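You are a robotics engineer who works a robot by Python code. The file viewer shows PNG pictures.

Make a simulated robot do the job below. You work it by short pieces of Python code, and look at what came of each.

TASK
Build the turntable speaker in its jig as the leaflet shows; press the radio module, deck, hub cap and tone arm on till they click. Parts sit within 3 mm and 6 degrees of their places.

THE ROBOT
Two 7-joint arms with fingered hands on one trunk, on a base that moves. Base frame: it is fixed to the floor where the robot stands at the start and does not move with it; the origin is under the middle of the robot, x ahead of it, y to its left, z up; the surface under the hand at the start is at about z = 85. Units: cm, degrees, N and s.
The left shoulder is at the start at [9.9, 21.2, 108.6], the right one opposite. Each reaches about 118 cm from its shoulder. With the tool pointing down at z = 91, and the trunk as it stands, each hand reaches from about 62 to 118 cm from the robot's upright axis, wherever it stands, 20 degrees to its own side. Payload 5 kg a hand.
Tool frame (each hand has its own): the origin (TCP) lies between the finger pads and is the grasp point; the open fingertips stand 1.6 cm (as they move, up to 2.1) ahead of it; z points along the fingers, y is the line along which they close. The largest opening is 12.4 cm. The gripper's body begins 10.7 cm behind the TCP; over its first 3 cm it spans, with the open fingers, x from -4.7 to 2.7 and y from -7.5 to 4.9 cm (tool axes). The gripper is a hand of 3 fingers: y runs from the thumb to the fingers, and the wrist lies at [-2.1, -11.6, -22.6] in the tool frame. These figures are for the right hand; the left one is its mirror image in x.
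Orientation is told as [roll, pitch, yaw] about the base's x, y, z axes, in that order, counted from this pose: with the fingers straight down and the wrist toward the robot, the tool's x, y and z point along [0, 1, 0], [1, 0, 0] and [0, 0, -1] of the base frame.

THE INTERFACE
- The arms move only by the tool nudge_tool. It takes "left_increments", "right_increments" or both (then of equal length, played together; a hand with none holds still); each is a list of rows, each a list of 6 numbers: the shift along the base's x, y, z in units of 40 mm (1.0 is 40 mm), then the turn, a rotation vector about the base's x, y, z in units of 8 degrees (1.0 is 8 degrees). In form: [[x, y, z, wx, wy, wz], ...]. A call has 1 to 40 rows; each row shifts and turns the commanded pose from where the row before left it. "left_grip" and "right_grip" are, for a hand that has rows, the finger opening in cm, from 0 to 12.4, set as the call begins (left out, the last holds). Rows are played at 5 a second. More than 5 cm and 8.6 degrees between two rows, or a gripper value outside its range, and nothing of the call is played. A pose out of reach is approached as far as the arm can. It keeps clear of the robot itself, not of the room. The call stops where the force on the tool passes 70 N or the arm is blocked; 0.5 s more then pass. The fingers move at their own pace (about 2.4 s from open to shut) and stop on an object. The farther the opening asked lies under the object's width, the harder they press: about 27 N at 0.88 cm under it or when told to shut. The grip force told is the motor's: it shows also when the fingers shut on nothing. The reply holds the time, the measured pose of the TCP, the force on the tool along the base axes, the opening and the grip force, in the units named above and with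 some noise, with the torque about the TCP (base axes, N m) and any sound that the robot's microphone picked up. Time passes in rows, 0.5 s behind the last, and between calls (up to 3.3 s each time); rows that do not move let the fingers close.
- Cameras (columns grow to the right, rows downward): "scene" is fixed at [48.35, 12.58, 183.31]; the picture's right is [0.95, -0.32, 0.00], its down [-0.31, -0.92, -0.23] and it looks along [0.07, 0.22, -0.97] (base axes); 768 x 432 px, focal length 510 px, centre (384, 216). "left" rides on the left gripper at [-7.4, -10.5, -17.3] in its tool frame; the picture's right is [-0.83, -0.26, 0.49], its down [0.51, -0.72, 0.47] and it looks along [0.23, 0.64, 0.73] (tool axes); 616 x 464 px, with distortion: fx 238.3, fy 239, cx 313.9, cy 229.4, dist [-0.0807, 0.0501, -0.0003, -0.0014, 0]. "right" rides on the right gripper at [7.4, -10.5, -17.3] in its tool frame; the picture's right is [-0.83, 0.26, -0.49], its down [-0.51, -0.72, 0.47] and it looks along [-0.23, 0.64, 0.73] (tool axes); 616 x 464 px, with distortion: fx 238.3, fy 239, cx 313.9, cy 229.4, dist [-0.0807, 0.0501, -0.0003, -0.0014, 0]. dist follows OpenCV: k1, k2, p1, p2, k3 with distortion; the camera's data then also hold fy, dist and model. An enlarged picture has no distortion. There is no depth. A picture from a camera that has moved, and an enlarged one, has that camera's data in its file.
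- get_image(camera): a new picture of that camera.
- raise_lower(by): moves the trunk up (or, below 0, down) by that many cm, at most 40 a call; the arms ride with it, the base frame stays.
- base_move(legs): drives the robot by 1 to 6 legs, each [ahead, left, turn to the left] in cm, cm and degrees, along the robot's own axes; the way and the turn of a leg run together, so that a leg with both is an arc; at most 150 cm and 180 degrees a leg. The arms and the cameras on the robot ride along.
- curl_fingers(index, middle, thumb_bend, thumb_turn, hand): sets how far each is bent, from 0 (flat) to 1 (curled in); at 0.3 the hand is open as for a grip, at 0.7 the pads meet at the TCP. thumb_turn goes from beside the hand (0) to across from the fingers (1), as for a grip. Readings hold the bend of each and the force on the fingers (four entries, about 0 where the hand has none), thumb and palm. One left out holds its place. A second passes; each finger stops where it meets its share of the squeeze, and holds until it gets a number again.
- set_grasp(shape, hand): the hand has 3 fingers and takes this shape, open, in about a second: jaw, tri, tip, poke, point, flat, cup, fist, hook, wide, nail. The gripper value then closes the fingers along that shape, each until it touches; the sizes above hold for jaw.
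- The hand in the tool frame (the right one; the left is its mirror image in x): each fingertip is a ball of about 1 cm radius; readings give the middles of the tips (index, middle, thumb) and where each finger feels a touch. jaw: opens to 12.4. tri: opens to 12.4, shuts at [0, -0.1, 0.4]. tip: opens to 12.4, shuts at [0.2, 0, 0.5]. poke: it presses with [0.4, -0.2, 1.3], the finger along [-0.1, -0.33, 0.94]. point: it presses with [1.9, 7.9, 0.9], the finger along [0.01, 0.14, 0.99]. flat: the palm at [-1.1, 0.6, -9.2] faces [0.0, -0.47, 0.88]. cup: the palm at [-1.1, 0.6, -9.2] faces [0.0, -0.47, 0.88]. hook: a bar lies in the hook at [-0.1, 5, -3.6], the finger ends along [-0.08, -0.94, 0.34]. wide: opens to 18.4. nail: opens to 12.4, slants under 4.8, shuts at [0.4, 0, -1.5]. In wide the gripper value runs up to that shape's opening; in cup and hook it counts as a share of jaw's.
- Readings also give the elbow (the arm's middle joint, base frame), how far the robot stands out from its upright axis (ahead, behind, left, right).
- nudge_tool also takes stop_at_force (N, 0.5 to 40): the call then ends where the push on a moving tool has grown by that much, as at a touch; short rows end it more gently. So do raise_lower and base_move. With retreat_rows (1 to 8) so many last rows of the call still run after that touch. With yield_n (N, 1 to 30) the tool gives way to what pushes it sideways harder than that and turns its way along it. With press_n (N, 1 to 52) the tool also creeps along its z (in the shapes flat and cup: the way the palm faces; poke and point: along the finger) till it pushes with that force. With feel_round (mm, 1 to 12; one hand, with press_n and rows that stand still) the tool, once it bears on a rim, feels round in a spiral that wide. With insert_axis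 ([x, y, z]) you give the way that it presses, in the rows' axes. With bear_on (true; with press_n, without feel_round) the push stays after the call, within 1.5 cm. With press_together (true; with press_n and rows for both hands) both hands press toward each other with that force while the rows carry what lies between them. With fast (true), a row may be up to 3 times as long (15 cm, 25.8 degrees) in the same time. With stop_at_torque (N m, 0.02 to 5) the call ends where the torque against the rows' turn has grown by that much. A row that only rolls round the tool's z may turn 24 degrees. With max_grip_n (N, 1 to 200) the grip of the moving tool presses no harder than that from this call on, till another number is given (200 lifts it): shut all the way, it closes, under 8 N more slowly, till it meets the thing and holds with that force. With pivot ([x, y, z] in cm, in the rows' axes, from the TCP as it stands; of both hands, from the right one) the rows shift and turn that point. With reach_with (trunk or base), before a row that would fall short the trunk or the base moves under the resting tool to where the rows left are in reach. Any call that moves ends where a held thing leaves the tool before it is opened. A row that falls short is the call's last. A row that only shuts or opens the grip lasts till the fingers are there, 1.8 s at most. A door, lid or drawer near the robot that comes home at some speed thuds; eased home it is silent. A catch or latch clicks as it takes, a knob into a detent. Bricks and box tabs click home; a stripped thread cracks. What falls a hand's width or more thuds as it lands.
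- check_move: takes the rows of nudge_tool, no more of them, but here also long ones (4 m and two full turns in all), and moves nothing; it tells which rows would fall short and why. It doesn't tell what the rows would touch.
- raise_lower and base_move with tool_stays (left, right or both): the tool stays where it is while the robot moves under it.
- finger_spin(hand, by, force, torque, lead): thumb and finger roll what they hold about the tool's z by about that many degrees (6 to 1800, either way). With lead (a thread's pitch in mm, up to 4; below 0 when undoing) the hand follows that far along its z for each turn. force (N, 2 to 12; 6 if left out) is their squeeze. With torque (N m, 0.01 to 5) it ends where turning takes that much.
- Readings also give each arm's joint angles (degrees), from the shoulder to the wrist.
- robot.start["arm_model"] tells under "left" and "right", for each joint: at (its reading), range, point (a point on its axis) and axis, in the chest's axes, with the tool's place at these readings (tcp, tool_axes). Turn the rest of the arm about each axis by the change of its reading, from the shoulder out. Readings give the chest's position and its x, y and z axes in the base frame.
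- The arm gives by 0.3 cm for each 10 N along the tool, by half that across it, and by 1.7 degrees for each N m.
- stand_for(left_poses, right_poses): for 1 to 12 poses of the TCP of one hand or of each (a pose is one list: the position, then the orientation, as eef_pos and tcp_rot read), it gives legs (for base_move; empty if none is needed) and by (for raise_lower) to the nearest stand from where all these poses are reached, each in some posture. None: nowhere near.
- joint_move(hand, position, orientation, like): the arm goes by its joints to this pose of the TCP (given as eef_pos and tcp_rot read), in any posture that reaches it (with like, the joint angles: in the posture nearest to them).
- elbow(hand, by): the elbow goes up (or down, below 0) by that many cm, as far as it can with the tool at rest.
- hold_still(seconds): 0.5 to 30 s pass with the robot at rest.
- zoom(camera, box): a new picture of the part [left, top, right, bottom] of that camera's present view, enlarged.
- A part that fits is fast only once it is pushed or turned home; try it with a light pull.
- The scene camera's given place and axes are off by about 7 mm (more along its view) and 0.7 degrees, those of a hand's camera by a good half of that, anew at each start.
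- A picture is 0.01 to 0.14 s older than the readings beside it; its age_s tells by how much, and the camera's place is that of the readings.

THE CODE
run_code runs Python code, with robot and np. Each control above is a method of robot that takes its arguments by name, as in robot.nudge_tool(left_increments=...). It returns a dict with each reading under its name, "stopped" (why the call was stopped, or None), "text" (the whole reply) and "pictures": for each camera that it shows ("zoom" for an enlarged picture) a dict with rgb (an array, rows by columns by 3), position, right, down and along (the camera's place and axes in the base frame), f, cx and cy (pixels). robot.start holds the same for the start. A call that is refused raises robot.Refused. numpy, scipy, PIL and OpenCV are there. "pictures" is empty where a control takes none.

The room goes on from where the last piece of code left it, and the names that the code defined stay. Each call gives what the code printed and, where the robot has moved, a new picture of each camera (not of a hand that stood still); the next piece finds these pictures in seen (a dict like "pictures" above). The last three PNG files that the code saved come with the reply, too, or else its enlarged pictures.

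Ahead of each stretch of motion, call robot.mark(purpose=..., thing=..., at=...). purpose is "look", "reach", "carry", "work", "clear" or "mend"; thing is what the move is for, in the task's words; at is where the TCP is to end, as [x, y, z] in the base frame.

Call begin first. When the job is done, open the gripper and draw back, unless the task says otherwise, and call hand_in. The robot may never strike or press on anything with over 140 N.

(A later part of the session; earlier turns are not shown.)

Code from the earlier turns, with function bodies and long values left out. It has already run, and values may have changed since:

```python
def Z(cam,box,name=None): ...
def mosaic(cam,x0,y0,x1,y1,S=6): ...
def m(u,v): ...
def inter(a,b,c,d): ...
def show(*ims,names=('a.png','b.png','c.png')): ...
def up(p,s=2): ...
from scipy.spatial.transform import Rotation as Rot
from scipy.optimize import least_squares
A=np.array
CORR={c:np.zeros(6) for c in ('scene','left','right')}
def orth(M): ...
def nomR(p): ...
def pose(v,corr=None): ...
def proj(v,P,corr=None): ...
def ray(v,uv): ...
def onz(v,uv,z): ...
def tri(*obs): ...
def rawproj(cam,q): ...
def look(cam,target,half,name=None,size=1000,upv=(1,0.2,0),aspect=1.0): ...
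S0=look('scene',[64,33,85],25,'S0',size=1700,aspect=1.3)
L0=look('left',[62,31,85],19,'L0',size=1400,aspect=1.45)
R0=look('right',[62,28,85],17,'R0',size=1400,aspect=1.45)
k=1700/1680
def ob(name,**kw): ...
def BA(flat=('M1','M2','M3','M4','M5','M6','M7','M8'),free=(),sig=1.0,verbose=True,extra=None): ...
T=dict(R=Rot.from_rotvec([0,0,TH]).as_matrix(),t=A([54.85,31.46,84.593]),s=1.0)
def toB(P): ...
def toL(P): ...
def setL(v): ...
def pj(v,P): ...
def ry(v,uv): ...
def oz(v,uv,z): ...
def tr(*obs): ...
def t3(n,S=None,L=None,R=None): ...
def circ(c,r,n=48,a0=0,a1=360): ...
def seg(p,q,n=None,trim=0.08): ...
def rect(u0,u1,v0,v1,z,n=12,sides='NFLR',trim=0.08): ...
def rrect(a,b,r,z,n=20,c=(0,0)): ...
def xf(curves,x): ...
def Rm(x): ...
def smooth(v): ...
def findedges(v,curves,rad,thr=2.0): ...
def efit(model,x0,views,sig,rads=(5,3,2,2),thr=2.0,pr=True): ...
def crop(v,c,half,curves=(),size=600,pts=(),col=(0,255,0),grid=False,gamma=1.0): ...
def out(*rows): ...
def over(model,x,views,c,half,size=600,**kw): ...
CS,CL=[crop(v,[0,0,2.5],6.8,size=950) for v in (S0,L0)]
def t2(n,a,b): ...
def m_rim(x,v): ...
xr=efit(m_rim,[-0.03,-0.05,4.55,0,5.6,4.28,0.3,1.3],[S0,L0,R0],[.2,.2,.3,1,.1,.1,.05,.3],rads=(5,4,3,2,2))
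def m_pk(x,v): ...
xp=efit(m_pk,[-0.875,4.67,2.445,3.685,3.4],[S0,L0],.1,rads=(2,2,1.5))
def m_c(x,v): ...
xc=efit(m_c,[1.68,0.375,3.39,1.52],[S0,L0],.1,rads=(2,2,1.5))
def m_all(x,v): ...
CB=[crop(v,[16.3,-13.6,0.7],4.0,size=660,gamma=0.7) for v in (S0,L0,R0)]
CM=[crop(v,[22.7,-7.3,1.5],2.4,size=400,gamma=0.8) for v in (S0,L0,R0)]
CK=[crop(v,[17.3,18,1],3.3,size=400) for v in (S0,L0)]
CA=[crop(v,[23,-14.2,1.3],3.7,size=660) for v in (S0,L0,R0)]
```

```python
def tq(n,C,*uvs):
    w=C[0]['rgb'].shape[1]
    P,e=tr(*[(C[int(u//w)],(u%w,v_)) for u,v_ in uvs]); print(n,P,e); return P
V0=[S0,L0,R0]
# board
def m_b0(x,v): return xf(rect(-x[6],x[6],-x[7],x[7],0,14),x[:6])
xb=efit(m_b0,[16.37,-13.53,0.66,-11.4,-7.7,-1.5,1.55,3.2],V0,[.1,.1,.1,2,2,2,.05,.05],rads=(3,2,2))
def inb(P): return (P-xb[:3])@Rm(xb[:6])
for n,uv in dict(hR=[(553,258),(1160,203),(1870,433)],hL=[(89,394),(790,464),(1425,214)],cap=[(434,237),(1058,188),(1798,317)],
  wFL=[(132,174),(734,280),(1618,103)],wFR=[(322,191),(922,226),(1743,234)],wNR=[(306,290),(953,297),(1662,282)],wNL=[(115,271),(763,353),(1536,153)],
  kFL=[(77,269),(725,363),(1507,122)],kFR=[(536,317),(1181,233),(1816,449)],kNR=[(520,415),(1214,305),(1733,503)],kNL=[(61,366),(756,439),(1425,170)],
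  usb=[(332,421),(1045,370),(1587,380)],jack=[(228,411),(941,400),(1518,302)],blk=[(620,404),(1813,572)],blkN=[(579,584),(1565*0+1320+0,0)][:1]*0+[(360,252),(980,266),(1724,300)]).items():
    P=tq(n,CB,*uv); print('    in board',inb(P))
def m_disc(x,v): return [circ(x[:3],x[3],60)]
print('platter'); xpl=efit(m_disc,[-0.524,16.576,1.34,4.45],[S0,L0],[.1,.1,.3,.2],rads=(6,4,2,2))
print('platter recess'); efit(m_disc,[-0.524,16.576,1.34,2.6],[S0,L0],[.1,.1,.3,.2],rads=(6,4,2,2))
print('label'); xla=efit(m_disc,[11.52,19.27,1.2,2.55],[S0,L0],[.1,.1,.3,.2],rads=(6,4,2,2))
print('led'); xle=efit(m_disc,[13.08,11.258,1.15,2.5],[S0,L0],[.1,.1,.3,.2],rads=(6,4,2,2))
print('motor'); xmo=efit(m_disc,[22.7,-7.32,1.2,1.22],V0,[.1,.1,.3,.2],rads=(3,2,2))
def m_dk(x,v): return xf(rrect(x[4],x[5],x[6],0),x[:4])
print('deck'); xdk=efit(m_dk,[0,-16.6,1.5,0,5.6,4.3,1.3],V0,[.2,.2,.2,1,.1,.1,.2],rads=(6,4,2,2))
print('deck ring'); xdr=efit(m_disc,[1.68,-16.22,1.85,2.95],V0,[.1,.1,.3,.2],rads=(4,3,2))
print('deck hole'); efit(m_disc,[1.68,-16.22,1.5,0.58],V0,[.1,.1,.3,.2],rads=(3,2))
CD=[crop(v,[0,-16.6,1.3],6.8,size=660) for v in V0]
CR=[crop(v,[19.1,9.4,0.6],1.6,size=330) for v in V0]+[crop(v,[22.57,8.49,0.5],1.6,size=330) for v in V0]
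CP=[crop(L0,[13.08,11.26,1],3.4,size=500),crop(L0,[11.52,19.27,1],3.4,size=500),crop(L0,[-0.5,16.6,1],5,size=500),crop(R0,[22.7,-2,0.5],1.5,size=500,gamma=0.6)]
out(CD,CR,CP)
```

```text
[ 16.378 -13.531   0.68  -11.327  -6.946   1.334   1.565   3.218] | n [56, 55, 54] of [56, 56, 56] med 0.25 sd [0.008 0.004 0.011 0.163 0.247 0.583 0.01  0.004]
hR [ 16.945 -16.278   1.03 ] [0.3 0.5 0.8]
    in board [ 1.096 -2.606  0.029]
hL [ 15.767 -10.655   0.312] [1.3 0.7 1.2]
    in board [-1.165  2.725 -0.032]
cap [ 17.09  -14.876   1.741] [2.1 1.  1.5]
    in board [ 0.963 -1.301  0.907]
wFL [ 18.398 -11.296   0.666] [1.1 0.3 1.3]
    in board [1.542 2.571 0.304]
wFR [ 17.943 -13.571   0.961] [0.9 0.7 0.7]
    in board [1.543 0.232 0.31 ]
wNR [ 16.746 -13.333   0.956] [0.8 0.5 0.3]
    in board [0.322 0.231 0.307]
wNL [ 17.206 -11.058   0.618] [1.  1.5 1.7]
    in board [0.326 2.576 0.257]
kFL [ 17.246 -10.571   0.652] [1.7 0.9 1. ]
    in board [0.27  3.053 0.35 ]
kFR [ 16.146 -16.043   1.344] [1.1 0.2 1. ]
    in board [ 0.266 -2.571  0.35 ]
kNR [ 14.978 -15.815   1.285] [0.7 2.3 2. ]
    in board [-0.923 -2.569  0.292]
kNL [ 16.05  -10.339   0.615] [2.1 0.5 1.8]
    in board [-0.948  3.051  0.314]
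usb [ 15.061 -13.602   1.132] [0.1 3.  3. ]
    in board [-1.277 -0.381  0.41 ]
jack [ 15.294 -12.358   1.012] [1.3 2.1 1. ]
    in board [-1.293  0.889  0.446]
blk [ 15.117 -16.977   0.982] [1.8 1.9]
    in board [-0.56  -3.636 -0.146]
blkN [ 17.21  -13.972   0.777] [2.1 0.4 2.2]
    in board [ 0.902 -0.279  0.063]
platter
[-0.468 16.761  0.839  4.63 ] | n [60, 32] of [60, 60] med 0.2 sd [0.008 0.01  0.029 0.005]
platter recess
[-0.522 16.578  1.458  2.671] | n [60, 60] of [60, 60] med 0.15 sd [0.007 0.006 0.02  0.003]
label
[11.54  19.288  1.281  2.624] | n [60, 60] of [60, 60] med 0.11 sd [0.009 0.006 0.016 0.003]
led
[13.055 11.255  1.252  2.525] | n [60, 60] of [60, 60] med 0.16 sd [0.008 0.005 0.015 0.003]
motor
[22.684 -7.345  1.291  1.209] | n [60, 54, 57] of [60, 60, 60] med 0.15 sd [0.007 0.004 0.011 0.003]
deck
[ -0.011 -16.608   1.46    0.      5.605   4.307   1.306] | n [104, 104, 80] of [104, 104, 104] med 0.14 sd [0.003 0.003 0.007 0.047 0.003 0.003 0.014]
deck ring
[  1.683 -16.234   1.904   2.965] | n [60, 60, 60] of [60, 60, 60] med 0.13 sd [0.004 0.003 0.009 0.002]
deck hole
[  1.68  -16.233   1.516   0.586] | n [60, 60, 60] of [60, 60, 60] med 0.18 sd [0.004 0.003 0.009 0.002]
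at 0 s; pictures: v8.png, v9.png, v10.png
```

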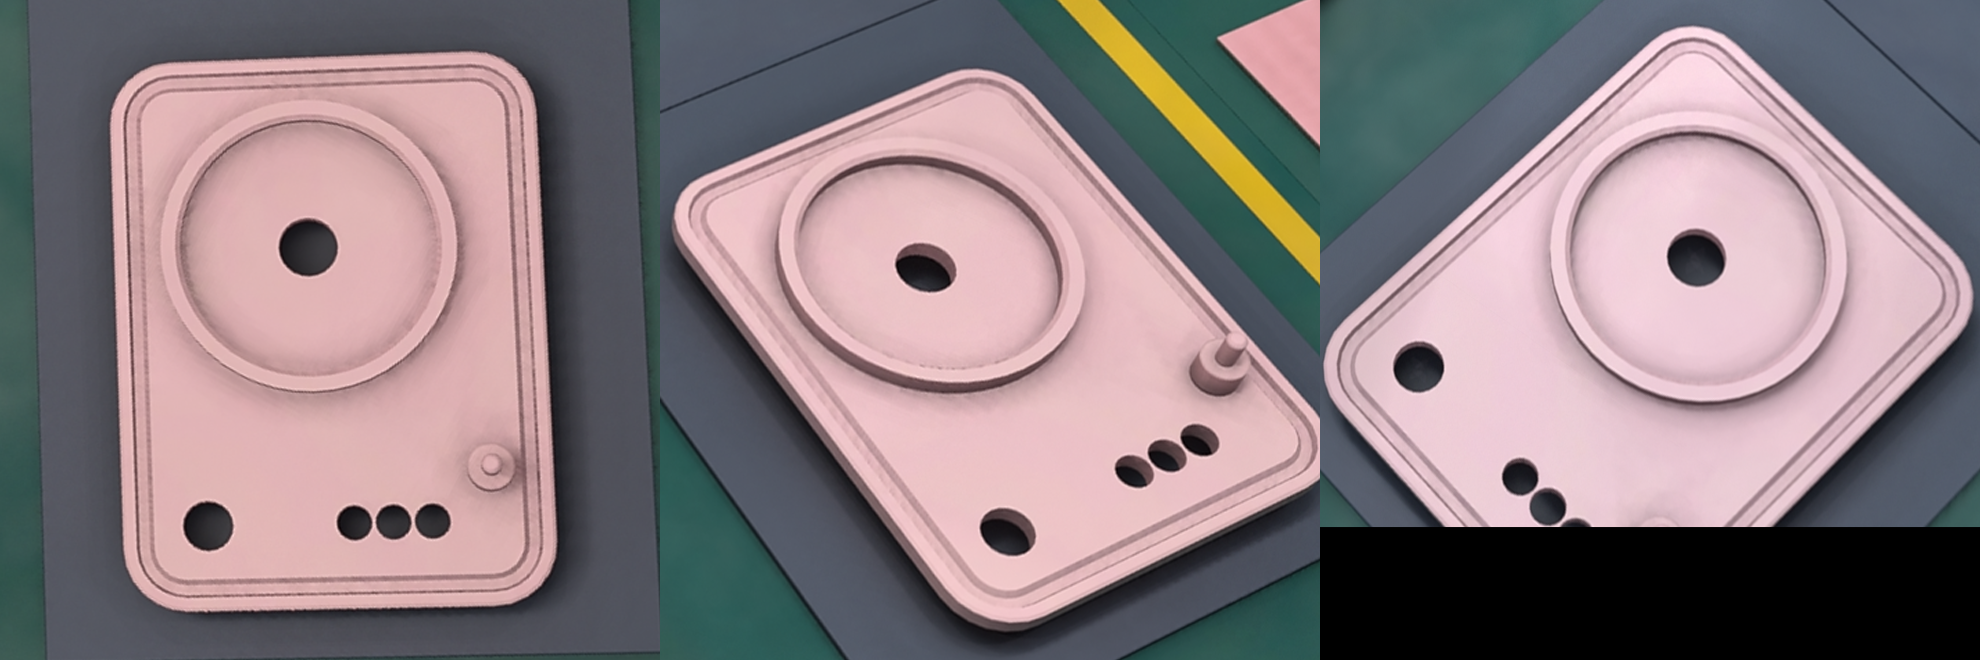

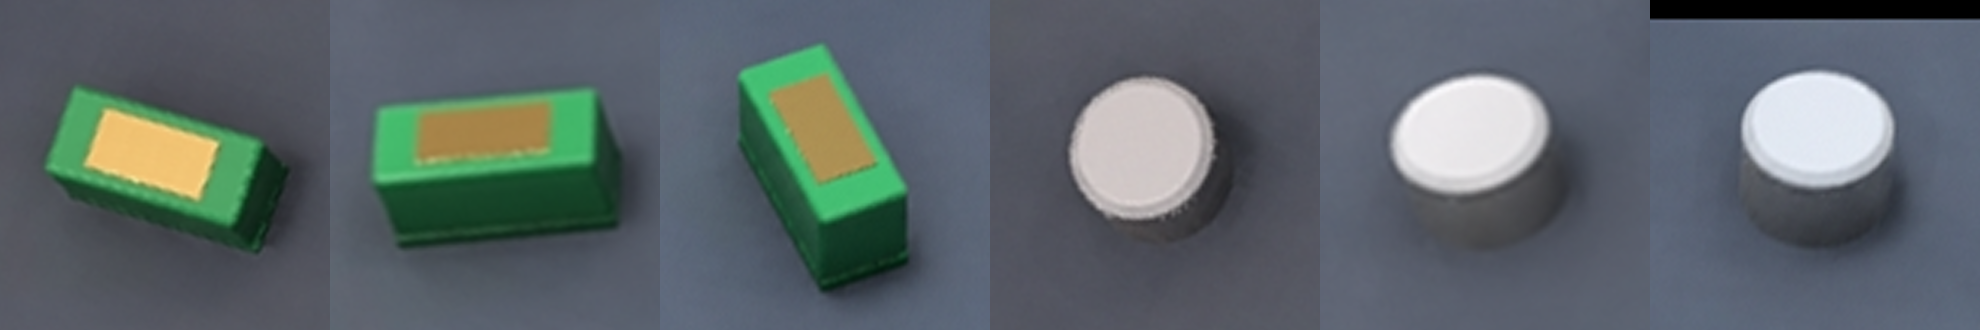

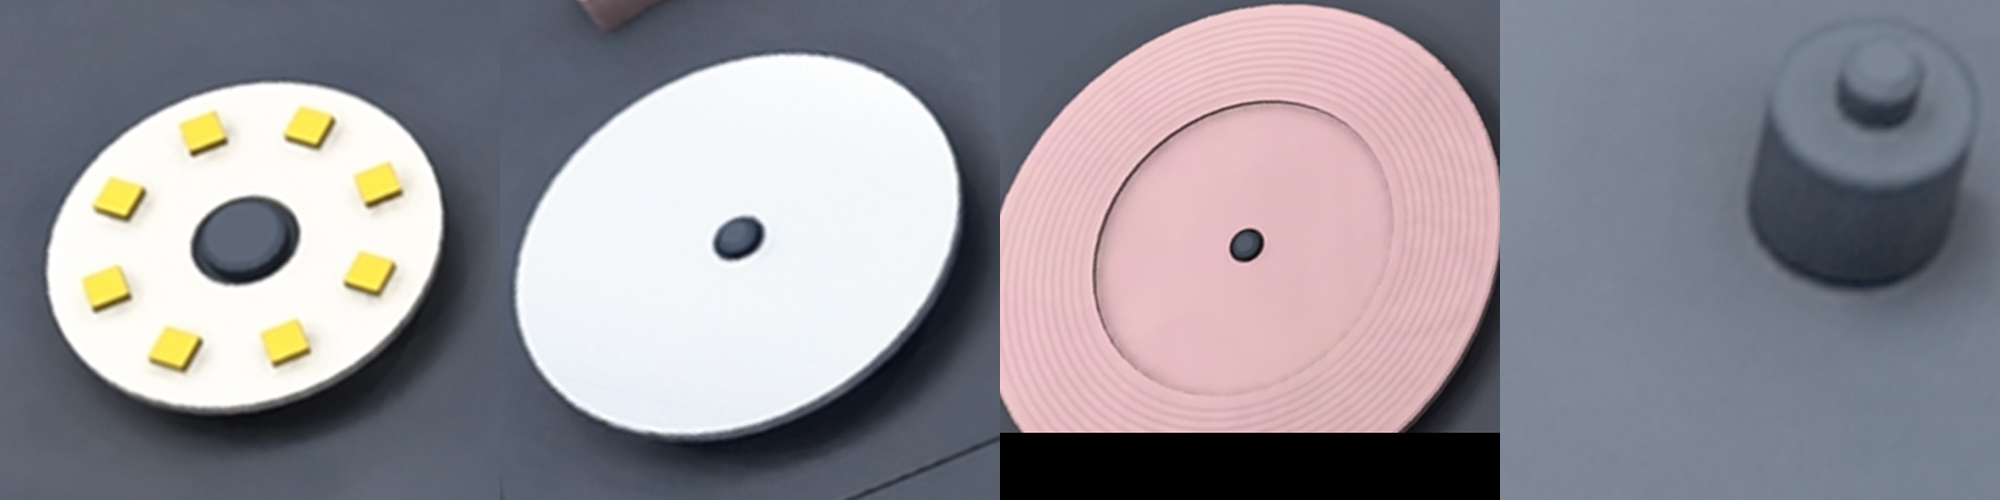

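```python
R00=A([[0,1,0],[1,0,0],[0,0,-1.]]).T
def Rt(rpy): return Rot.from_euler('xyz',rpy,degrees=True).as_matrix()@R00
def rpy(R): return Rot.from_matrix(R@R00.T).as_euler('xyz',degrees=True)
ST=dict(robot.start)
def rows_to(p0,R0_,p1,R1,n):
    rv=np.degrees(Rot.from_matrix(R1@R0_.T).as_rotvec())
    return [list(np.r_[(A(p1)-A(p0))/4/n,rv/8/n]) for _ in range(n)]
def chk(hand,PL,yawL,short=True):
    p0=A(ST[hand+'_eef_pos']);R0_=Rt(ST[hand+'_tcp_rot']); p1=toB(PL); R1=Rt([0,0,yawL+12.72])
    rows=rows_to(p0,R0_,p1+[0,0,8],R1,8)+rows_to(p1+[0,0,8],R1,p1,R1,2)
    r=robot.check_move(**{hand+'_increments':rows}); return r
r=chk('left',[0,0,5],0); print(r.keys()); print(r['text'])
for hand in ('left','right'):
    for P in ([0,0,5],[-4,0,4],[15,-3,2],[23,-16,2],[0,-16,1],[0,16,1],[17,18,1]):
        for yw in ((0,-45,-90) if hand=='left' else (0,45,90)):
            print(hand,P,yw,chk(hand,P,yw)['text'][:230].replace('\n',' | '))
```

```text
dict_keys(['stopped', 'text', 'left hand would fall short', 'left fingertips at the last pose, as now bent (base frame)', 'pictures'])
left hand would fall short: row 10 (row 10: joint 4 at its end (1 is at the shoulder); short by 4.0 cm and 0.0 degrees; the last pose is in reach with the trunk moved by 5.0 cm; with reach_with the robot looks for a place from which the rows are in reach)
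left fingertips at the last pose, as now bent (base frame): [[61.8, 32.2, 89.2], [61.3, 34.6, 89.1], [47.7, 29.9, 89.4]]
left [0, 0, 5] 0 left hand would fall short: row 10 (row 10: joint 4 at its end (1 is at the shoulder); short by 4.0 cm and 0.0 degrees; the last pose is in reach with the trunk moved by 5.0 cm; with reach_with the robot looks for a place from whi
left [0, 0, 5] -45 every row is in reach | left fingertips at the last pose, as now bent (base frame): [[60.2, 27.0, 89.2], [61.6, 29.1, 89.1], [48.6, 35.4, 89.4]]
left [0, 0, 5] -90 every row is in reach | left fingertips at the last pose, as now bent (base frame): [[55.4, 24.4, 89.2], [57.8, 24.9, 89.1], [53.1, 38.5, 89.4]]
left [-4, 0, 4] 0 left hand would fall short: row 5, 6, 7, 8, 9, 10 (row 5: joint 4 at its end (1 is at the shoulder); short by 1.3 cm and 1.0 degrees; the last pose is in reach with the trunk moved by 20.0 cm; with reach_with the robot looks for a
left [-4, 0, 4] -45 every row is in reach | left fingertips at the last pose, as now bent (base frame): [[56.4, 26.1, 88.2], [57.7, 28.2, 88.1], [44.8, 34.5, 88.4]]
left [-4, 0, 4] -90 every row is in reach | left fingertips at the last pose, as now bent (base frame): [[51.5, 23.5, 88.2], [54.0, 24.1, 88.1], [49.3, 37.7, 88.4]]
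left [15, -3, 2] 0 every row is in reach | left fingertips at the last pose, as now bent (base frame): [[77.2, 32.6, 86.2], [76.6, 35.0, 86.1], [63.0, 30.3, 86.4]]
left [15, -3, 2] -45 every row is in reach | left fingertips at the last pose, as now bent (base frame): [[75.6, 27.4, 86.2], [76.9, 29.5, 86.1], [64.0, 35.8, 86.4]]
left [15, -3, 2] -90 every row is in reach | left fingertips at the last pose, as now bent (base frame): [[70.7, 24.8, 86.2], [73.2, 25.3, 86.1], [68.5, 38.9, 86.4]]
left [23, -16, 2] 0 every row is in reach | left fingertips at the last pose, as now bent (base frame): [[87.8, 21.6, 86.2], [87.3, 24.1, 86.1], [73.7, 19.4, 86.4]]
left [23, -16, 2] -45 every row is in reach | left fingertips at the last pose, as now bent (base frame): [[86.2, 16.4, 86.2], [87.6, 18.5, 86.1], [74.6, 24.8, 86.4]]
left [23, -16, 2] -90 every row is in reach | left fingertips at the last pose, as now bent (base frame): [[81.4, 13.8, 86.2], [83.8, 14.4, 86.1], [79.1, 28.0, 86.4]]
left [0, -16, 1] 0 every row is in reach | left fingertips at the last pose, as now bent (base frame): [[65.3, 16.6, 85.2], [64.8, 19.0, 85.1], [51.2, 14.3, 85.4]]
left [0, -16, 1] -45 every row is in reach | left fingertips at the last pose, as now bent (base frame): [[63.7, 11.4, 85.2], [65.1, 13.5, 85.1], [52.1, 19.8, 85.4]]
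left [0, -16, 1] -90 every row is in reach | left fingertips at the last pose, as now bent (base frame): [[58.9, 8.8, 85.2], [61.3, 9.3, 85.1], [56.6, 22.9, 85.4]]
left [0, 16, 1] 0 every row is in reach | left fingertips at the last pose, as now bent (base frame): [[58.3, 47.8, 85.2], [57.7, 50.2, 85.1], [44.2, 45.5, 85.4]]
left [0, 16, 1] -45 every row is in reach | left fingertips at the last pose, as now bent (base frame): [[56.7, 42.6, 85.2], [58.0, 44.7, 85.1], [45.1, 51.0, 85.4]]
left [0, 16, 1] -90 every row is in reach | left fingertips at the last pose, as now bent (base frame): [[51.9, 40.0, 85.2], [54.3, 40.5, 85.1], [49.6, 54.1, 85.4]]
left [17, 18, 1] 0 every row is in reach | left fingertips at the last pose, as now bent (base frame): [[74.5, 53.5, 85.2], [73.9, 55.9, 85.1], [60.3, 51.2, 85.4]]
left [17, 18, 1] -45 every row is in reach | left fingertips at the last pose, as now bent (base frame): [[72.9, 48.2, 85.2], [74.2, 50.4, 85.1], [61.3, 56.7, 85.4]]
left [17, 18, 1] -90 every row is in reach | left fingertips at the last pose, as now bent (base frame): [[68.0, 45.7, 85.2], [70.5, 46.2, 85.1], [65.8, 59.8, 85.4]]
right [0, 0, 5] 0 every row is in reach | right fingertips at the last pose, as now bent (base frame): [[61.5, 34.0, 89.1], [62.1, 31.5, 89.0], [47.7, 29.9, 89.3]]
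right [0, 0, 5] 45 every row is in reach | right fingertips at the last pose, as now bent (base frame): [[57.8, 38.0, 89.1], [59.9, 36.7, 89.0], [50.9, 25.4, 89.3]]
right [0, 0, 5] 90 every row is in reach | right fingertips at the last pose, as now bent (base frame): [[52.3, 38.2, 89.1], [54.7, 38.9, 89.0], [56.3, 24.5, 89.3]]
right [-4, 0, 4] 0 every row is in reach | right fingertips at the last pose, as now bent (base frame): [[57.6, 33.1, 88.1], [58.2, 30.7, 88.0], [43.8, 29.0, 88.3]]
right [-4, 0, 4] 45 every row is in reach | right fingertips at the last pose, as now bent (base frame): [[53.9, 37.1, 88.1], [56.0, 35.9, 88.0], [47.0, 24.5, 88.3]]
right [-4, 0, 4] 90 every row is in reach | right fingertips at the last pose, as now bent (base frame): [[48.4, 37.4, 88.1], [50.8, 38.0, 88.0], [52.4, 23.6, 88.3]]
right [15, -3, 2] 0 every row is in reach | right fingertips at the last pose, as now bent (base frame): [[76.8, 34.4, 86.1], [77.4, 31.9, 86.0], [63.0, 30.3, 86.3]]
right [15, -3, 2] 45 every row is in reach | right fingertips at the last pose, as now bent (base frame): [[73.1, 38.4, 86.1], [75.2, 37.1, 86.0], [66.2, 25.8, 86.3]]
right [15, -3, 2] 90 every row is in reach | right fingertips at the last pose, as now bent (base frame): [[67.6, 38.6, 86.1], [70.0, 39.3, 86.0], [71.6, 24.9, 86.3]]
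right [23, -16, 2] 0 every row is in reach | right fingertips at the last pose, as now bent (base frame): [[87.4, 23.4, 86.1], [88.0, 21.0, 86.0], [73.7, 19.4, 86.3]]
right [23, -16, 2] 45 every row is in reach | right fingertips at the last pose, as now bent (base frame): [[83.7, 27.4, 86.1], [85.9, 26.2, 86.0], [76.8, 14.9, 86.3]]
right [23, -16, 2] 90 every row is in reach | right fingertips at the last pose, as now bent (base frame): [[78.2, 27.7, 86.1], [80.6, 28.3, 86.0], [82.3, 13.9, 86.3]]
right [0, -16, 1] 0 every row is in reach | right fingertips at the last pose, as now bent (base frame): [[65.0, 18.4, 85.1], [65.6, 15.9, 85.0], [51.3, 14.3, 85.3]]
right [0, -16, 1] 45 every row is in reach | right fingertips at the last pose, as now bent (base frame): [[61.3, 22.4, 85.1], [63.5, 21.1, 85.0], [54.4, 9.8, 85.3]]
right [0, -16, 1] 90 every row is in reach | right fingertips at the last pose, as now bent (base frame): [[55.8, 22.6, 85.1], [58.2, 23.3, 85.0], [59.9, 8.9, 85.3]]
right [0, 16, 1] 0 right hand would fall short: row 8, 9, 10 (row 8: the arm would meet the other arm; short by 6.2 cm and 2.0 degrees; the last pose is in reach with the trunk moved by 5.0 cm; with reach_with the robot looks for a place from which 
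right [0, 16, 1] 45 every row is in reach | right fingertips at the last pose, as now bent (base frame): [[54.3, 53.6, 85.1], [56.4, 52.3, 85.0], [47.4, 41.0, 85.3]]
right [0, 16, 1] 90 every row is in reach | right fingertips at the last pose, as now bent (base frame): [[48.8, 53.8, 85.1], [51.2, 54.5, 85.0], [52.8, 40.1, 85.3]]
right [17, 18, 1] 0 right hand would fall short: row 8, 9, 10 (row 8: the arm would meet the other arm; short by 6.8 cm and 2.0 degrees; no clear posture reaches the last pose from here; it does with the base 0.0 cm ahead and 10.0 to the left; it doe
right [17, 18, 1] 45 every row is in reach | right fingertips at the last pose, as now bent (base frame): [[70.3, 59.4, 85.1], [72.5, 58.1, 85.0], [63.5, 46.8, 85.3]]
right [17, 18, 1] 90 right hand would fall short: row 8, 9, 10 (row 8: joint 2 at its end (1 is at the shoulder); short by 1.1 cm and 2.0 degrees; no clear posture reaches the last pose from here; it does with the base 10.0 cm ahead and 0.0 to the lef
at 0 s; pictures: scene
```

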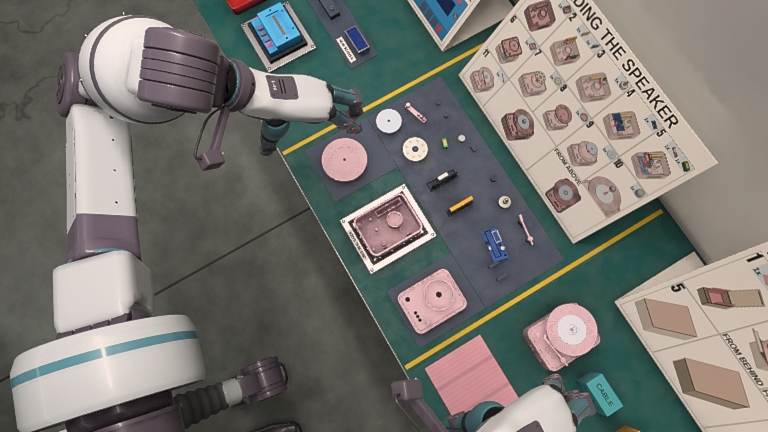

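```python
AM=robot.start['arm_model']
def fk(hand,q):
    m=AM[hand]; R=np.eye(3); t=np.zeros(3); pts=[]
    for i in range(7):
        ax=A(m['axis'][i]); p=A(m['point'][i]); pts.append(R@p+t)
        Ri=Rot.from_rotvec(ax/np.linalg.norm(ax)*np.radians(q[i]-m['at'][i])).as_matrix()
        t=t+R@(p-Ri@p); R=R@Ri
    return R@A(m['tcp'])+t, R@A(m['tool_axes']).T, A(pts)
Cp=A(ST['chest position']); Cr=A(ST['chest axes']).T
for h in ('left','right'):
    p,R,_=fk(h,ST[h+' joint angles'] if h+' joint angles' in ST else ST[h+'_joint angles']); print(Cr@p+Cp,rpy(orth(Cr@R)))
def ik(hand,pB,RB,base=(0,0,0),q0=None):
    Rb=Rot.from_rotvec([0,0,np.radians(base[2])]).as_matrix()
    p=Cr.T@(Rb.T@(pB-A([base[0],base[1],0]))-Cp); R=Cr.T@Rb.T@RB
    rg=A(AM[hand]['range']); mid=rg.mean(1); hw=(rg[:,1]-rg[:,0])/2
    def res(q):
        pp,RR,_=fk(hand,q); return np.r_[(pp-p)*3,np.degrees(Rot.from_matrix(orth(RR@R.T)).as_rotvec())*3,((q-mid)/hw)**5*2]
    s=least_squares(res,q0 if q0 is not None else A(AM[hand]['at']),max_nfev=40)
    q=s.x; return q,np.min(hw-abs(q-mid)),int(np.argmin(hw-abs(q-mid)))+1
poses={'left':[([-4,0,4],0),([0,0,5],-45),([17,18,1],16),([19,9,1],-22),([0,16,1],-45),([-4,0,14],0)],
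       'right':[([2,3,5],90),([15,-3,2],90),([15,3,2],90),([0,-16,1],90),([23,-16,2],0),([-3,-1,4],0),([-3,-1,4],90),([16,-14,1],79)]}
for base in [(0,0,0),(-10,0,0),(-10,10,0),(-8,15,12),(-12,12,12)]:
    print(base,{h:[(int(m),j) for q,m,j in [ik(h,toB(P),Rt([0,0,y+12.72]),base) for P,y in poses[h]]] for h in poses})
print(robot.stand_for(left_poses=[[*toB(P),0,0,y+12.72] for P,y in poses['left']],right_poses=[[*toB(P),0,0,y+12.72] for P,y in poses['right']])['text'])
```

```text
[ 46.296  44.827 108.646] [ 0.019 -0.069 -0.   ]
[ 60.275  -0.879 115.737] [-0.011 -0.032 -0.069]
(0, 0, 0) {'left': [(-6, 4), (7, 4), (26, 4), (31, 4), (16, 4), (-3, 4)], 'right': [(25, 2), (25, 2), (18, 2), (34, 4), (33, 2), (20, 2), (31, 2), (36, 2)]}
(-10, 0, 0) {'left': [(6, 4), (20, 4), (34, 6), (31, 2), (27, 4), (9, 4)], 'right': [(23, 2), (18, 2), (11, 2), (43, 2), (28, 2), (24, 2), (30, 2), (29, 2)]}
(-10, 10, 0) {'left': [(5, 4), (16, 4), (34, 4), (26, 2), (18, 4), (7, 4)], 'right': [(34, 2), (29, 2), (24, 2), (43, 6), (39, 2), (28, 4), (41, 2), (40, 2)]}
(-8, 15, 12) {'left': [(9, 4), (18, 4), (33, 6), (42, 4), (18, 4), (6, 2)], 'right': [(38, 4), (42, 6), (43, 6), (31, 4), (40, 6), (13, 4), (28, 4), (43, 6)]}
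(-12, 12, 12) {'left': [(14, 4), (25, 4), (36, 6), (48, 6), (25, 4), (8, 2)], 'right': [(44, 6), (40, 6), (41, 6), (39, 4), (41, 6), (21, 4), (36, 4), (42, 6)]}
legs: [[0.0, 0.0, 15.0]]
by: 0.0
at 0 s; pictures: scene
```

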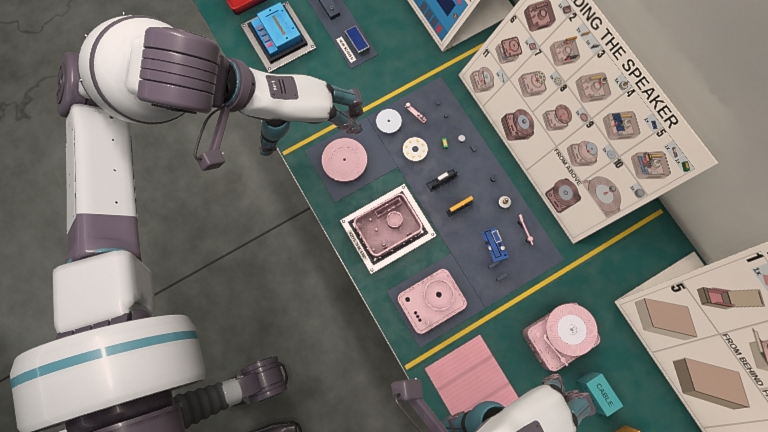

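```python
LOG=[]
def upd(r,pr=True,hand=None):
    for k_,v_ in r.items():
        if k_ not in ('pictures','text'): ST[k_]=v_
    LOG.append({k_:v_ for k_,v_ in r.items() if k_!='pictures'})
    if pr:
        for h in ([hand] if hand else ['left','right']):
            print(h,'L',toL(ST[h+'_eef_pos']).round(2),'rot',ST[h+'_tcp_rot'],'F',ST[h+'_wrist_force'],'w',ST[h+'_width'],'g',ST[h+'_grasp_force'],'ff',ST[h+'_finger forces'],'tips',ST[h+'_fingertips'])
        ex={k_:v_ for k_,v_ in r.items() if not k_.startswith(('left','right','chest','stands','robot','trunk','pictures','text')) and v_ is not None}
        print(ex)
    return r
robot.mark(purpose='reach',thing='battery',at=[float(x) for x in toB([14.56,-3.52,2.6]).round(1)])
r=upd(robot.base_move(legs=[[-11,13,12]],tool_stays='left')); print(r['text'])
r=upd(robot.set_grasp(shape='nail',hand='right'),hand='right')
```

```text
left L [-5.46 14.88 24.16] rot [0.0, -0.1, 0.0] F [-0.7, 0.0, 0.7] w 12.33 g 0.1 ff [0.0, 0.0, 0.0, 0.0, 0.1, 0.1] tips [[-0.87, 7.06, 0.45], [1.62, 7.1, 0.49], [0.0, -7.27, 0.17]]
right L [-9.69 -6.18 31.14] rot [0.0, 0.0, 11.9] F [-1.2, -0.1, -0.1] w 12.38 g 0.1 ff [0.0, 0.0, 0.0, 0.1, 0.0, 0.0] tips [[0.83, 7.16, 0.41], [-1.57, 7.19, 0.46], [0.03, -7.21, 0.19]]
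{'t': 4.2}
t: 4.2
left_eef_pos: [46.25, 44.77, 108.75]
left_tcp_rot: [0.0, -0.1, 0.0]
left_wrist_force: [-0.7, 0.0, 0.7]
left_ft_torque: [0.01, -0.04, -0.06]
left_width: 12.33
left_grasp_force: 0.1
left_shape: jaw
left_bend: [0.3, 0.3, 0.3, 0.97]
left_finger forces: [0.0, 0.0, 0.0, 0.0, 0.1, 0.1]
left_fingertips: [[-0.87, 7.06, 0.45], [1.62, 7.1, 0.49], [0.0, -7.27, 0.17]]
left_joint angles: [10.6, 125.1, 45.9, 125.0, 95.3, -57.9, 52.2]
left_elbow: [0.12, 74.75, 134.19]
right_eef_pos: [46.76, 23.3, 115.73]
right_tcp_rot: [0.0, 0.0, 11.9]
right_wrist_force: [-1.2, -0.1, -0.1]
right_ft_torque: [0.04, -0.01, 0.03]
right_width: 12.38
right_grasp_force: 0.1
right_shape: jaw
right_bend: [0.3, 0.3, 0.3, 0.97]
right_finger forces: [0.0, 0.0, 0.0, 0.1, 0.0, 0.0]
right_fingertips: [[0.83, 7.16, 0.41], [-1.57, 7.19, 0.46], [0.03, -7.21, 0.19]]
right_joint angles: [136.8, 29.9, -59.2, 120.3, 77.4, -115.3, 81.5]
right_elbow: [47.24, -18.81, 118.27]
trunk travel left (down, up): [-27.4, 29.0]
robot x, y, heading: [-12.44, 11.65, 12.3]
stands out: [73.9, 29.7, 68.1, 51.3]
chest position: [-4.09, 13.41, 109.72]
chest axes: [[0.7892, 0.1675, -0.5909], [-0.2074, 0.9783, 0.0003], [0.5781, 0.1223, 0.8067]]
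right L [-9.69 -6.22 31.24] rot [0.0, 0.0, 11.9] F [0.5, -0.9, 0.1] w 11.64 g 0.1 ff [0.1, 0.0, 0.0, 0.0, 0.0, 0.0] tips [[0.01, 7.11, 0.27], [-1.29, -0.4, -5.12], [0.03, -7.21, 0.19]]
{'t': 5.1}
at 5 s; pictures: scene, right
```

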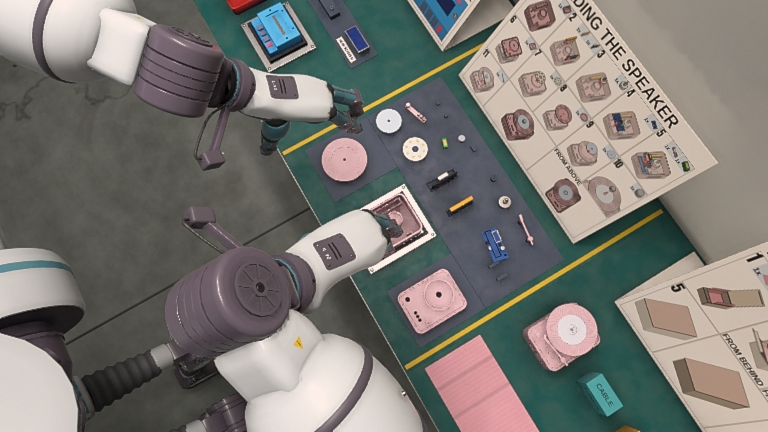

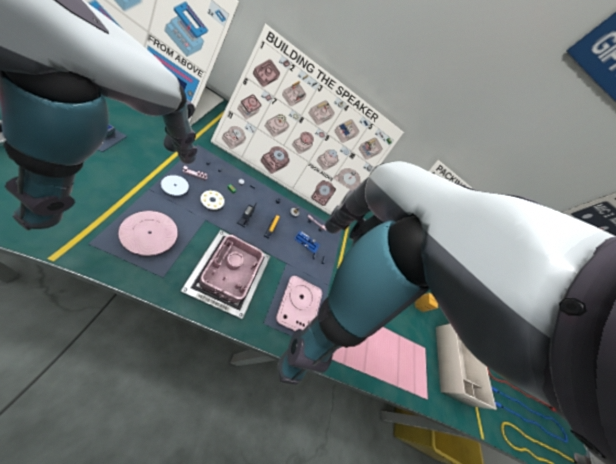

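```python
def m_plate(x,v): return rect(x[0],x[1],x[2],x[3],x[4],20)
for n,a,b,c in [('blk NR',(1239,1330),(1374,1061),(615,1027)),('blk NL',(896,1335),(990,1243),None),('blk FL',(896,910),(776,805),None),('blk FR',(1231,897),None,(1027,686)),
                ('pl NR',(1279,1368),(1438,1089),(609,1108)),('pl FL',(864,879),(718,797),None)]:
    t3(n,a,b,c)
for uv in [(261,1493),(286,1493),(311,5),(333,5),(1929,1476),(1958,1476),(1848,5),(1875,5)]: print(oz(S0,A(uv)*k,-0.1))
t3('leaf BL',(413,211),(245,338)); t3('leaf BR',(1749,112),(1204,29)); t3('lj2',(676,174),(270,301)); t3('fr BR',(1716,95),(1178,14))
```

```text
blk NR [-6.288 -5.016  1.177] [2.5 1.6 3.7]
blk NL [-6.269  4.978  1.452] [1.5 2. ]
blk FL [6.264 4.982 1.339] [0.2 0.2]
blk FR [ 6.252 -5.097  1.431] [0.2 0.3]
pl NR [-7.43  -6.155  0.664] [0.9 0.8 0.4]
pl FL [7.37  6.128 0.876] [2.  2.4]
[-10.641  24.995  -0.1  ]
[-10.649  24.196  -0.1  ]
[37.457 25.042 -0.1  ]
[37.392 24.278 -0.1  ]
[-10.646 -24.264  -0.1  ]
[-10.655 -25.053  -0.1  ]
[ 33.24  -24.247  -0.1  ]
[ 33.171 -25.044  -0.1  ]
leaf BL [25.681 15.58   6.371] [112.5 131.7]
leaf BR [ 29.852 -21.138   0.351] [0.3 0.2]
lj2 [30.119 12.161  1.129] [0.2 0.2]
fr BR [ 30.164 -20.169   1.084] [0.5 0.5]
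at 5 s; pictures: none, as the robot has not moved
```

```python
xf1=efit(m_plate,[-6.27,6.26,-5.03,4.98,1.4],V0,.1,rads=(3,2,2))
xf2=efit(m_plate,[-7.43,7.42,-6.14,6.13,0.7],V0,.1,rads=(3,2,2))
def m_yl(x,v): return [seg([-10,x[i],x[4]],[29,x[i],x[4]],30,0) for i in range(4)]
xyl=efit(m_yl,[25.01,24.22,-24.25,-25.05,-0.1],V0,.1,rads=(3,2,2))
def m_mat(x,v): return [seg([x[0],-22.9,0],[x[0],22.9,0],30),seg([-6.5,x[1],0],[26.6,x[1],0],20),seg([-6.5,x[2],0],[26.6,x[2],0],20),seg([x[3],10,0],[x[3],22.9,0]),seg([x[3],-10.6,0],[x[3],-22.9,0]),seg([-6.5,x[4],0],[8.2,x[4],0]),seg([-6.5,x[5],0],[8.2,x[5],0]),seg([x[6],-10.6,0],[x[6],10,0])]
xmt=efit(m_mat,[26.66,22.9,-22.92,-6.52,10.06,-10.59,8.24],V0,.1,rads=(3,2,2))
xpl=efit(m_disc,[-0.522,16.578,1.46,4.6],[S0,L0],[.01,.01,.03,.2],rads=(6,4,2,2))
STAT=dict(rim=m_rim(xr,0),frame=m_plate(xf1,0),plate=m_plate(xf2,0),yl=m_yl(xyl,0),mat=m_mat(xmt,0),deck=m_dk(xdk,0)+m_disc(xdr,0),platter=m_disc(xpl,0),label=m_disc(xla,0),led=m_disc(xle,0),board=m_b0(xb,0),motor=m_disc(xmo,0))
def statc(keys=None): return [c for k_,v_ in STAT.items() if keys is None or k_ in keys for c in v_]
def locate(v,rads=(8,5,3,2,2),keys=None,sig=(.3,.4),pr=True,pivot=None):
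    cs=statc(keys); P=np.vstack(cs); R0_,p0=v['R'].copy(),v['p'].copy(); y=np.zeros(6); sg=A([sig[0]]*3+[sig[1]]*3)
    def app(y):
        x=y*sg; v['R']=Rot.from_rotvec(np.radians(x[3:])).as_matrix()@R0_; v['p']=p0+x[:3]
    for rad in rads:
        app(y); e=findedges(v,cs,rad,3.0); ok=e[2]&(((P-v['p'])@v['R'][:,2])>3)
        def res(y):
            app(y); return np.r_[((pj(v,P[ok])-e[0][ok])*e[1][ok]).sum(1),y*0.7]
        s=least_squares(res,y,loss='cauchy',f_scale=max(0.5,rad/4)); y=s.x
    r=res(y)[:-6]; sd=np.sqrt(np.diag(np.linalg.inv(s.jac.T@s.jac)))*sg
    v['sd']=sd
    if pr: print(v['cam'],'locate',np.round(y*sg,3),'n',ok.sum(),'med',np.median(abs(r)).round(2),'in',(abs(r)<1).mean().round(2),'sd',sd.round(3))
    return v
CAL=[]
def lookL(cam,PL,half,size=1000,aspect=1.0,name=None):
    v=look(cam,toB(PL),half,name,size,aspect=aspect)
    if cam=='scene':
        v['R']=S0['R']@S0['Rv'].T@v['Rv']; v['p']=S0['p'].copy()
    else: setL(v)
    v['t']=ST['t']; return v
for v in (L0,R0):
    w=dict(v); locate(w,rads=(3,2,2))
w=dict(S0); locate(w,rads=(3,2,2))
R1=lookL('right',[8,0,0],22,1100,1.3)
locate(R1,rads=(16,10,6,3,2,2))
out(crop(R1,[8,0,0],22,statc(),1100))
```

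```text
[-6.299  6.28  -5.083  5.02   1.409] | n [79, 42, 40] of [80, 80, 80] med 0.42 sd [0.007 0.007 0.005 0.008 0.013]
[-7.434  7.414 -6.126  6.12   0.665] | n [80, 66, 42] of [80, 80, 80] med 0.26 sd [0.005 0.006 0.004 0.006 0.011]
[ 25.014  24.195 -24.241 -25.062  -0.066] | n [117, 65, 24] of [120, 120, 120] med 0.12 sd [0.007 0.006 0.004 0.004 0.009]
[ 26.678  22.9   -22.919  -6.514  10.082 -10.599   8.276] | n [129, 102, 61] of [130, 130, 130] med 0.28 sd [0.007 0.005 0.005 0.005 0.006 0.007 0.006]
[-0.522 16.576  1.395  4.604] | n [60, 45] of [60, 60] med 0.17 sd [0.006 0.006 0.021 0.004]
left locate [-0.007 -0.009  0.002  0.012 -0.002 -0.003] n 916 med 0.15 in 0.96 sd [0.012 0.01  0.009 0.011 0.017 0.008]
right locate [ 0.013  0.031  0.009 -0.032  0.018 -0.015] n 512 med 0.17 in 0.94 sd [0.021 0.039 0.015 0.043 0.026 0.014]
scene locate [ 0.043  0.021  0.016 -0.012  0.023  0.002] n 1072 med 0.14 in 0.93 sd [0.052 0.037 0.018 0.021 0.03  0.006]
right locate [ 0.124  0.27  -0.157  0.063 -0.013 -0.115] n 972 med 0.19 in 0.9 sd [0.019 0.019 0.015 0.019 0.024 0.011]
at 10 s; pictures: v11.png
```

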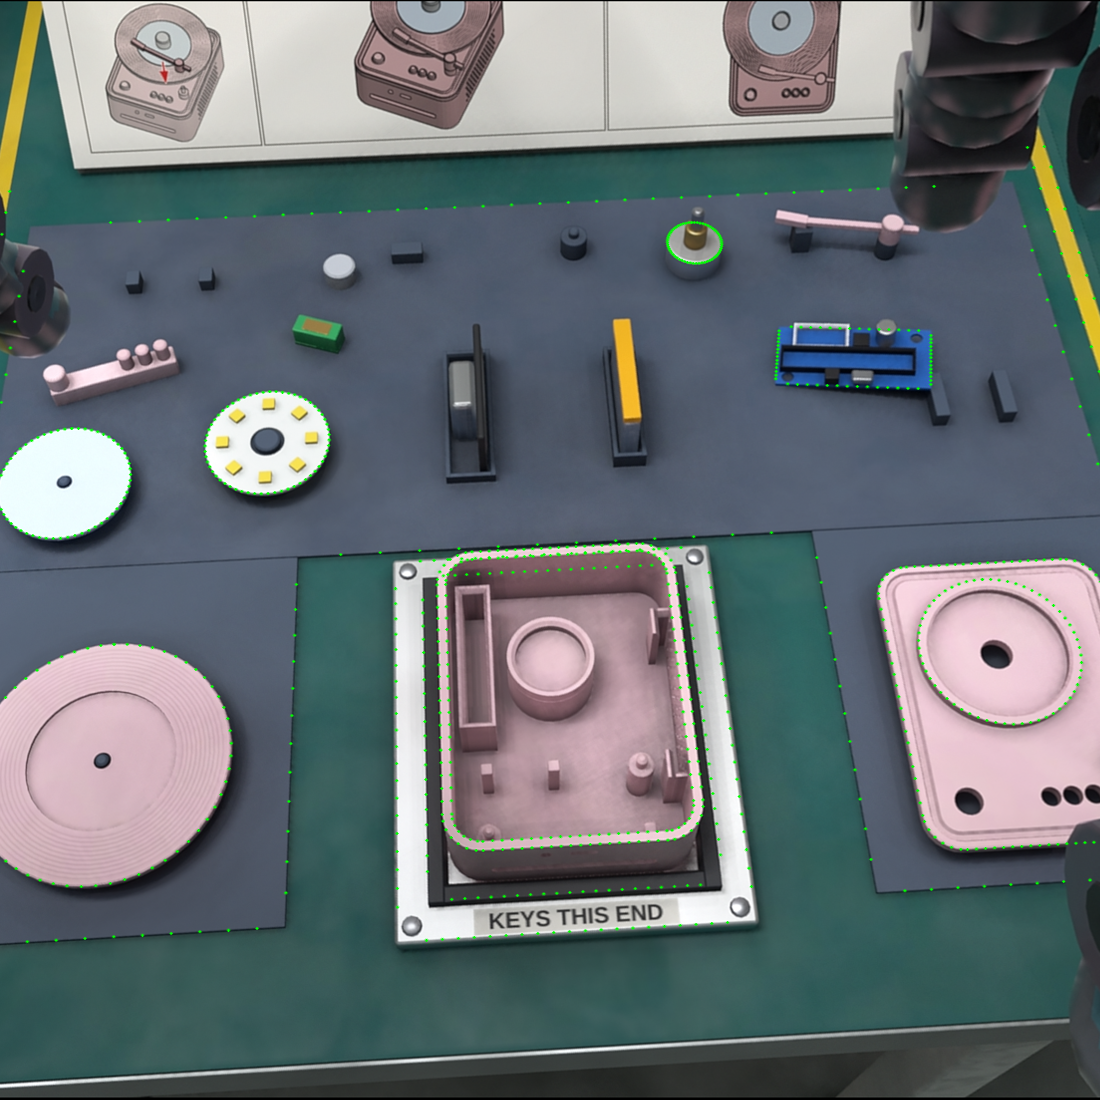

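```python
CAL=[S0,L0,R0,R1]
for v,(h,s) in zip((L0,R0),(('left',robot.start),('right',robot.start))): v['eef']=A(s[h+'_eef_pos']); v['rot']=A(s[h+'_tcp_rot'])
R1['eef']=A(ST['right_eef_pos']); R1['rot']=A(ST['right_tcp_rot'])
def calib(pr=True,extra=None):
    cams=['scene','left','right']
    rv0=Rot.from_matrix(T['R']).as_rotvec()
    x0=np.r_[T['t'],np.degrees(rv0),T['s'],np.concatenate([CORR[c] for c in cams])]
    def app(x):
        T['t']=x[:3].copy(); T['R']=Rot.from_rotvec(np.radians(x[3:6])).as_matrix(); T['s']=x[6]
        for i,c in enumerate(cams): CORR[c]=x[7+6*i:13+6*i].copy()
    def vres(v):
        R,p=pose(v); return np.r_[toL(p)-v['p'],np.degrees(Rot.from_matrix(T['R'].T@R@v['R'].T).as_rotvec())]
    def res(x):
        app(x); r=[]
        for v in CAL: r+=list(vres(v)/A([.06,.06,.06,.08,.08,.08]))
        r+=list(CORR['scene']/A([.5,.5,.9,.5,.5,.5]))
        for c in ('left','right'): r+=list(CORR[c]/A([.25,.25,.35,.25,.25,.25]))
        r+=list(x[3:5]/0.05)
        if extra: r+=list(extra())
        return A(r)
    s=least_squares(res,x0,x_scale=np.r_[np.ones(6),0.01,np.ones(18)]); app(s.x); sd=np.sqrt(np.diag(np.linalg.inv(s.jac.T@s.jac)))
    if pr:
        print('T',s.x[:7].round(4),'sd',sd[:7].round(3)); print(CORR)
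        for v in CAL[-6:]: print(v['cam'],vres(v).round(3))
calib()
for v in CAL[1:]: print(v['cam'],Rt(v['rot']).T@(v['pn']-v['eef']))
CMD={h:[A(ST[h+'_eef_pos'],float),Rt(ST[h+'_tcp_rot'])] for h in ('left','right')}
def RL(yaw,ru=0,rv=0):
    "tool axes in the bench frame"
    return Rot.from_rotvec(np.radians([ru,rv,0])).as_matrix()@Rot.from_rotvec([0,0,np.radians(yaw)]).as_matrix()@R00
from scipy.interpolate import PchipInterpolator, CubicSpline
from scipy.spatial.transform import Slerp
def path(p0,R0_,way,vmax=3.6,wmax=7.0,minrows=2,rot_span=(0,1),blend=2.5):
    """way: base points, last with R; smooth path with eased speed -> rows"""
    pts=[A(p0,float)]+[A(w,float) for w in way[0]]; R1_=way[1]
    dense=[pts[0]]
    for i in range(1,len(pts)):
        if i<len(pts)-1:
            a,b,c=pts[i-1],pts[i],pts[i+1]; la,lc=np.linalg.norm(b-a),np.linalg.norm(c-b)
            ra,rc=min(blend,la*0.45),min(blend,lc*0.45)
            s=b+(a-b)/max(la,1e-9)*ra; e=b+(c-b)/max(lc,1e-9)*rc
            for t in np.linspace(0,1,9): dense.append((1-t)**2*s+2*t*(1-t)*b+t*t*e)
        else: dense.append(pts[i])
    dense=A(dense); s=np.r_[0,np.cumsum(np.linalg.norm(np.diff(dense,axis=0),axis=1)+1e-9)]
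    rv=Rot.from_matrix(R1_@R0_.T).as_rotvec(); ang=np.degrees(np.linalg.norm(rv))
    n=minrows
    while True:
        t=np.linspace(0,1,n+1); e=0.35*t+0.65*(3*t*t-2*t**3)
        P=np.c_[[np.interp(e*s[-1],s,dense[:,j]) for j in range(3)]].T
        a=np.clip((e-rot_span[0])/(rot_span[1]-rot_span[0]),0,1)
        if np.linalg.norm(np.diff(P,axis=0),axis=1).max()<=vmax and (np.diff(a)*ang).max()<=wmax: break
        n+=1
    return [list(map(float,np.r_[(P[i+1]-P[i])/4,np.degrees(rv)*(a[i+1]-a[i])/8])) for i in range(n)]
def plan(hand,ptsL,RL_=None,**kw):
    p0,R0_=CMD[hand]; R1_=R0_ if RL_ is None else T['R']@RL_
    return path(p0,R0_,([toB(p) for p in ptsL],R1_),**kw)
def advance(hand,rows):
    p,R=CMD[hand]
    for r in rows: p=p+A(r[:3])*4; R=Rot.from_rotvec(np.radians(A(r[3:])*8)).as_matrix()@R
    CMD[hand]=[p,R]
def play(hand,rows,grip=None,pr=True,**kw):
    a={hand+'_increments':rows}
    if grip is not None: a[hand+'_grip']=float(grip)
    r=upd(robot.nudge_tool(**a,**kw),hand=hand,pr=pr)
    if r['stopped'] or 'press_n' in kw or 'yield_n' in kw: CMD[hand]=[A(ST[hand+'_eef_pos'],float),Rt(ST[hand+'_tcp_rot'])]
    else: advance(hand,rows)
    return r
rows=plan('right',[[10,-4,16],[14.56,-3.52,8]],RL(90))
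print(len(rows),robot.check_move(right_increments=rows)['text'])
play('right',rows,grip=2.2)
print(ST['right_joint angles'],ST['right_bend'])
```

```text
T [54.794 31.374 84.915  0.026  0.001 12.948  0.994] sd [0.22  0.185 0.277 0.046 0.047 0.128 0.003]
{'scene': array([ 0.109,  0.274, -0.6  , -0.333, -0.459, -1.008]), 'left': array([ 0.24 , -0.173,  0.071, -0.031, -0.104, -0.391]), 'right': array([-0.14 , -0.174, -0.061, -0.255, -0.079,  0.137])}
scene [ 0.001  0.005 -0.002  0.004 -0.009 -0.028]
left [-0.001  0.017  0.004  0.019  0.008 -0.036]
right [ 0.047  0.016 -0.074  0.022 -0.026 -0.048]
right [-0.046 -0.037  0.072 -0.036 -0.002  0.067]
left [ -7.27 -10.4  -17.37]
right [  7.411 -10.673 -17.15 ]
right [  7.485 -10.594 -17.41 ]
18 every row is in reach
right fingertips at the last pose, as now bent (base frame): [[68.1, 38.2, 92.6], [71.0, 31.2, 98.6], [71.3, 24.3, 92.7]]
right L [14.68 -3.42  7.87] rot [0.1, -0.2, 103.0] F [0.0, -0.6, -0.1] w 2.32 g 0.1 ff [0.1, 0.2, 0.0, 0.0, 0.1, 0.1] tips [[0.53, 2.11, -1.5], [-1.33, -0.44, -5.58], [0.32, -2.17, -1.54]]
{'t': 15.9}
[115.7, 23.1, -62.3, 73.9, 99.0, -82.2, -42.7] [0.72, 0.93, 0.5, 1.0]
at 16 s; pictures: scene, right
```

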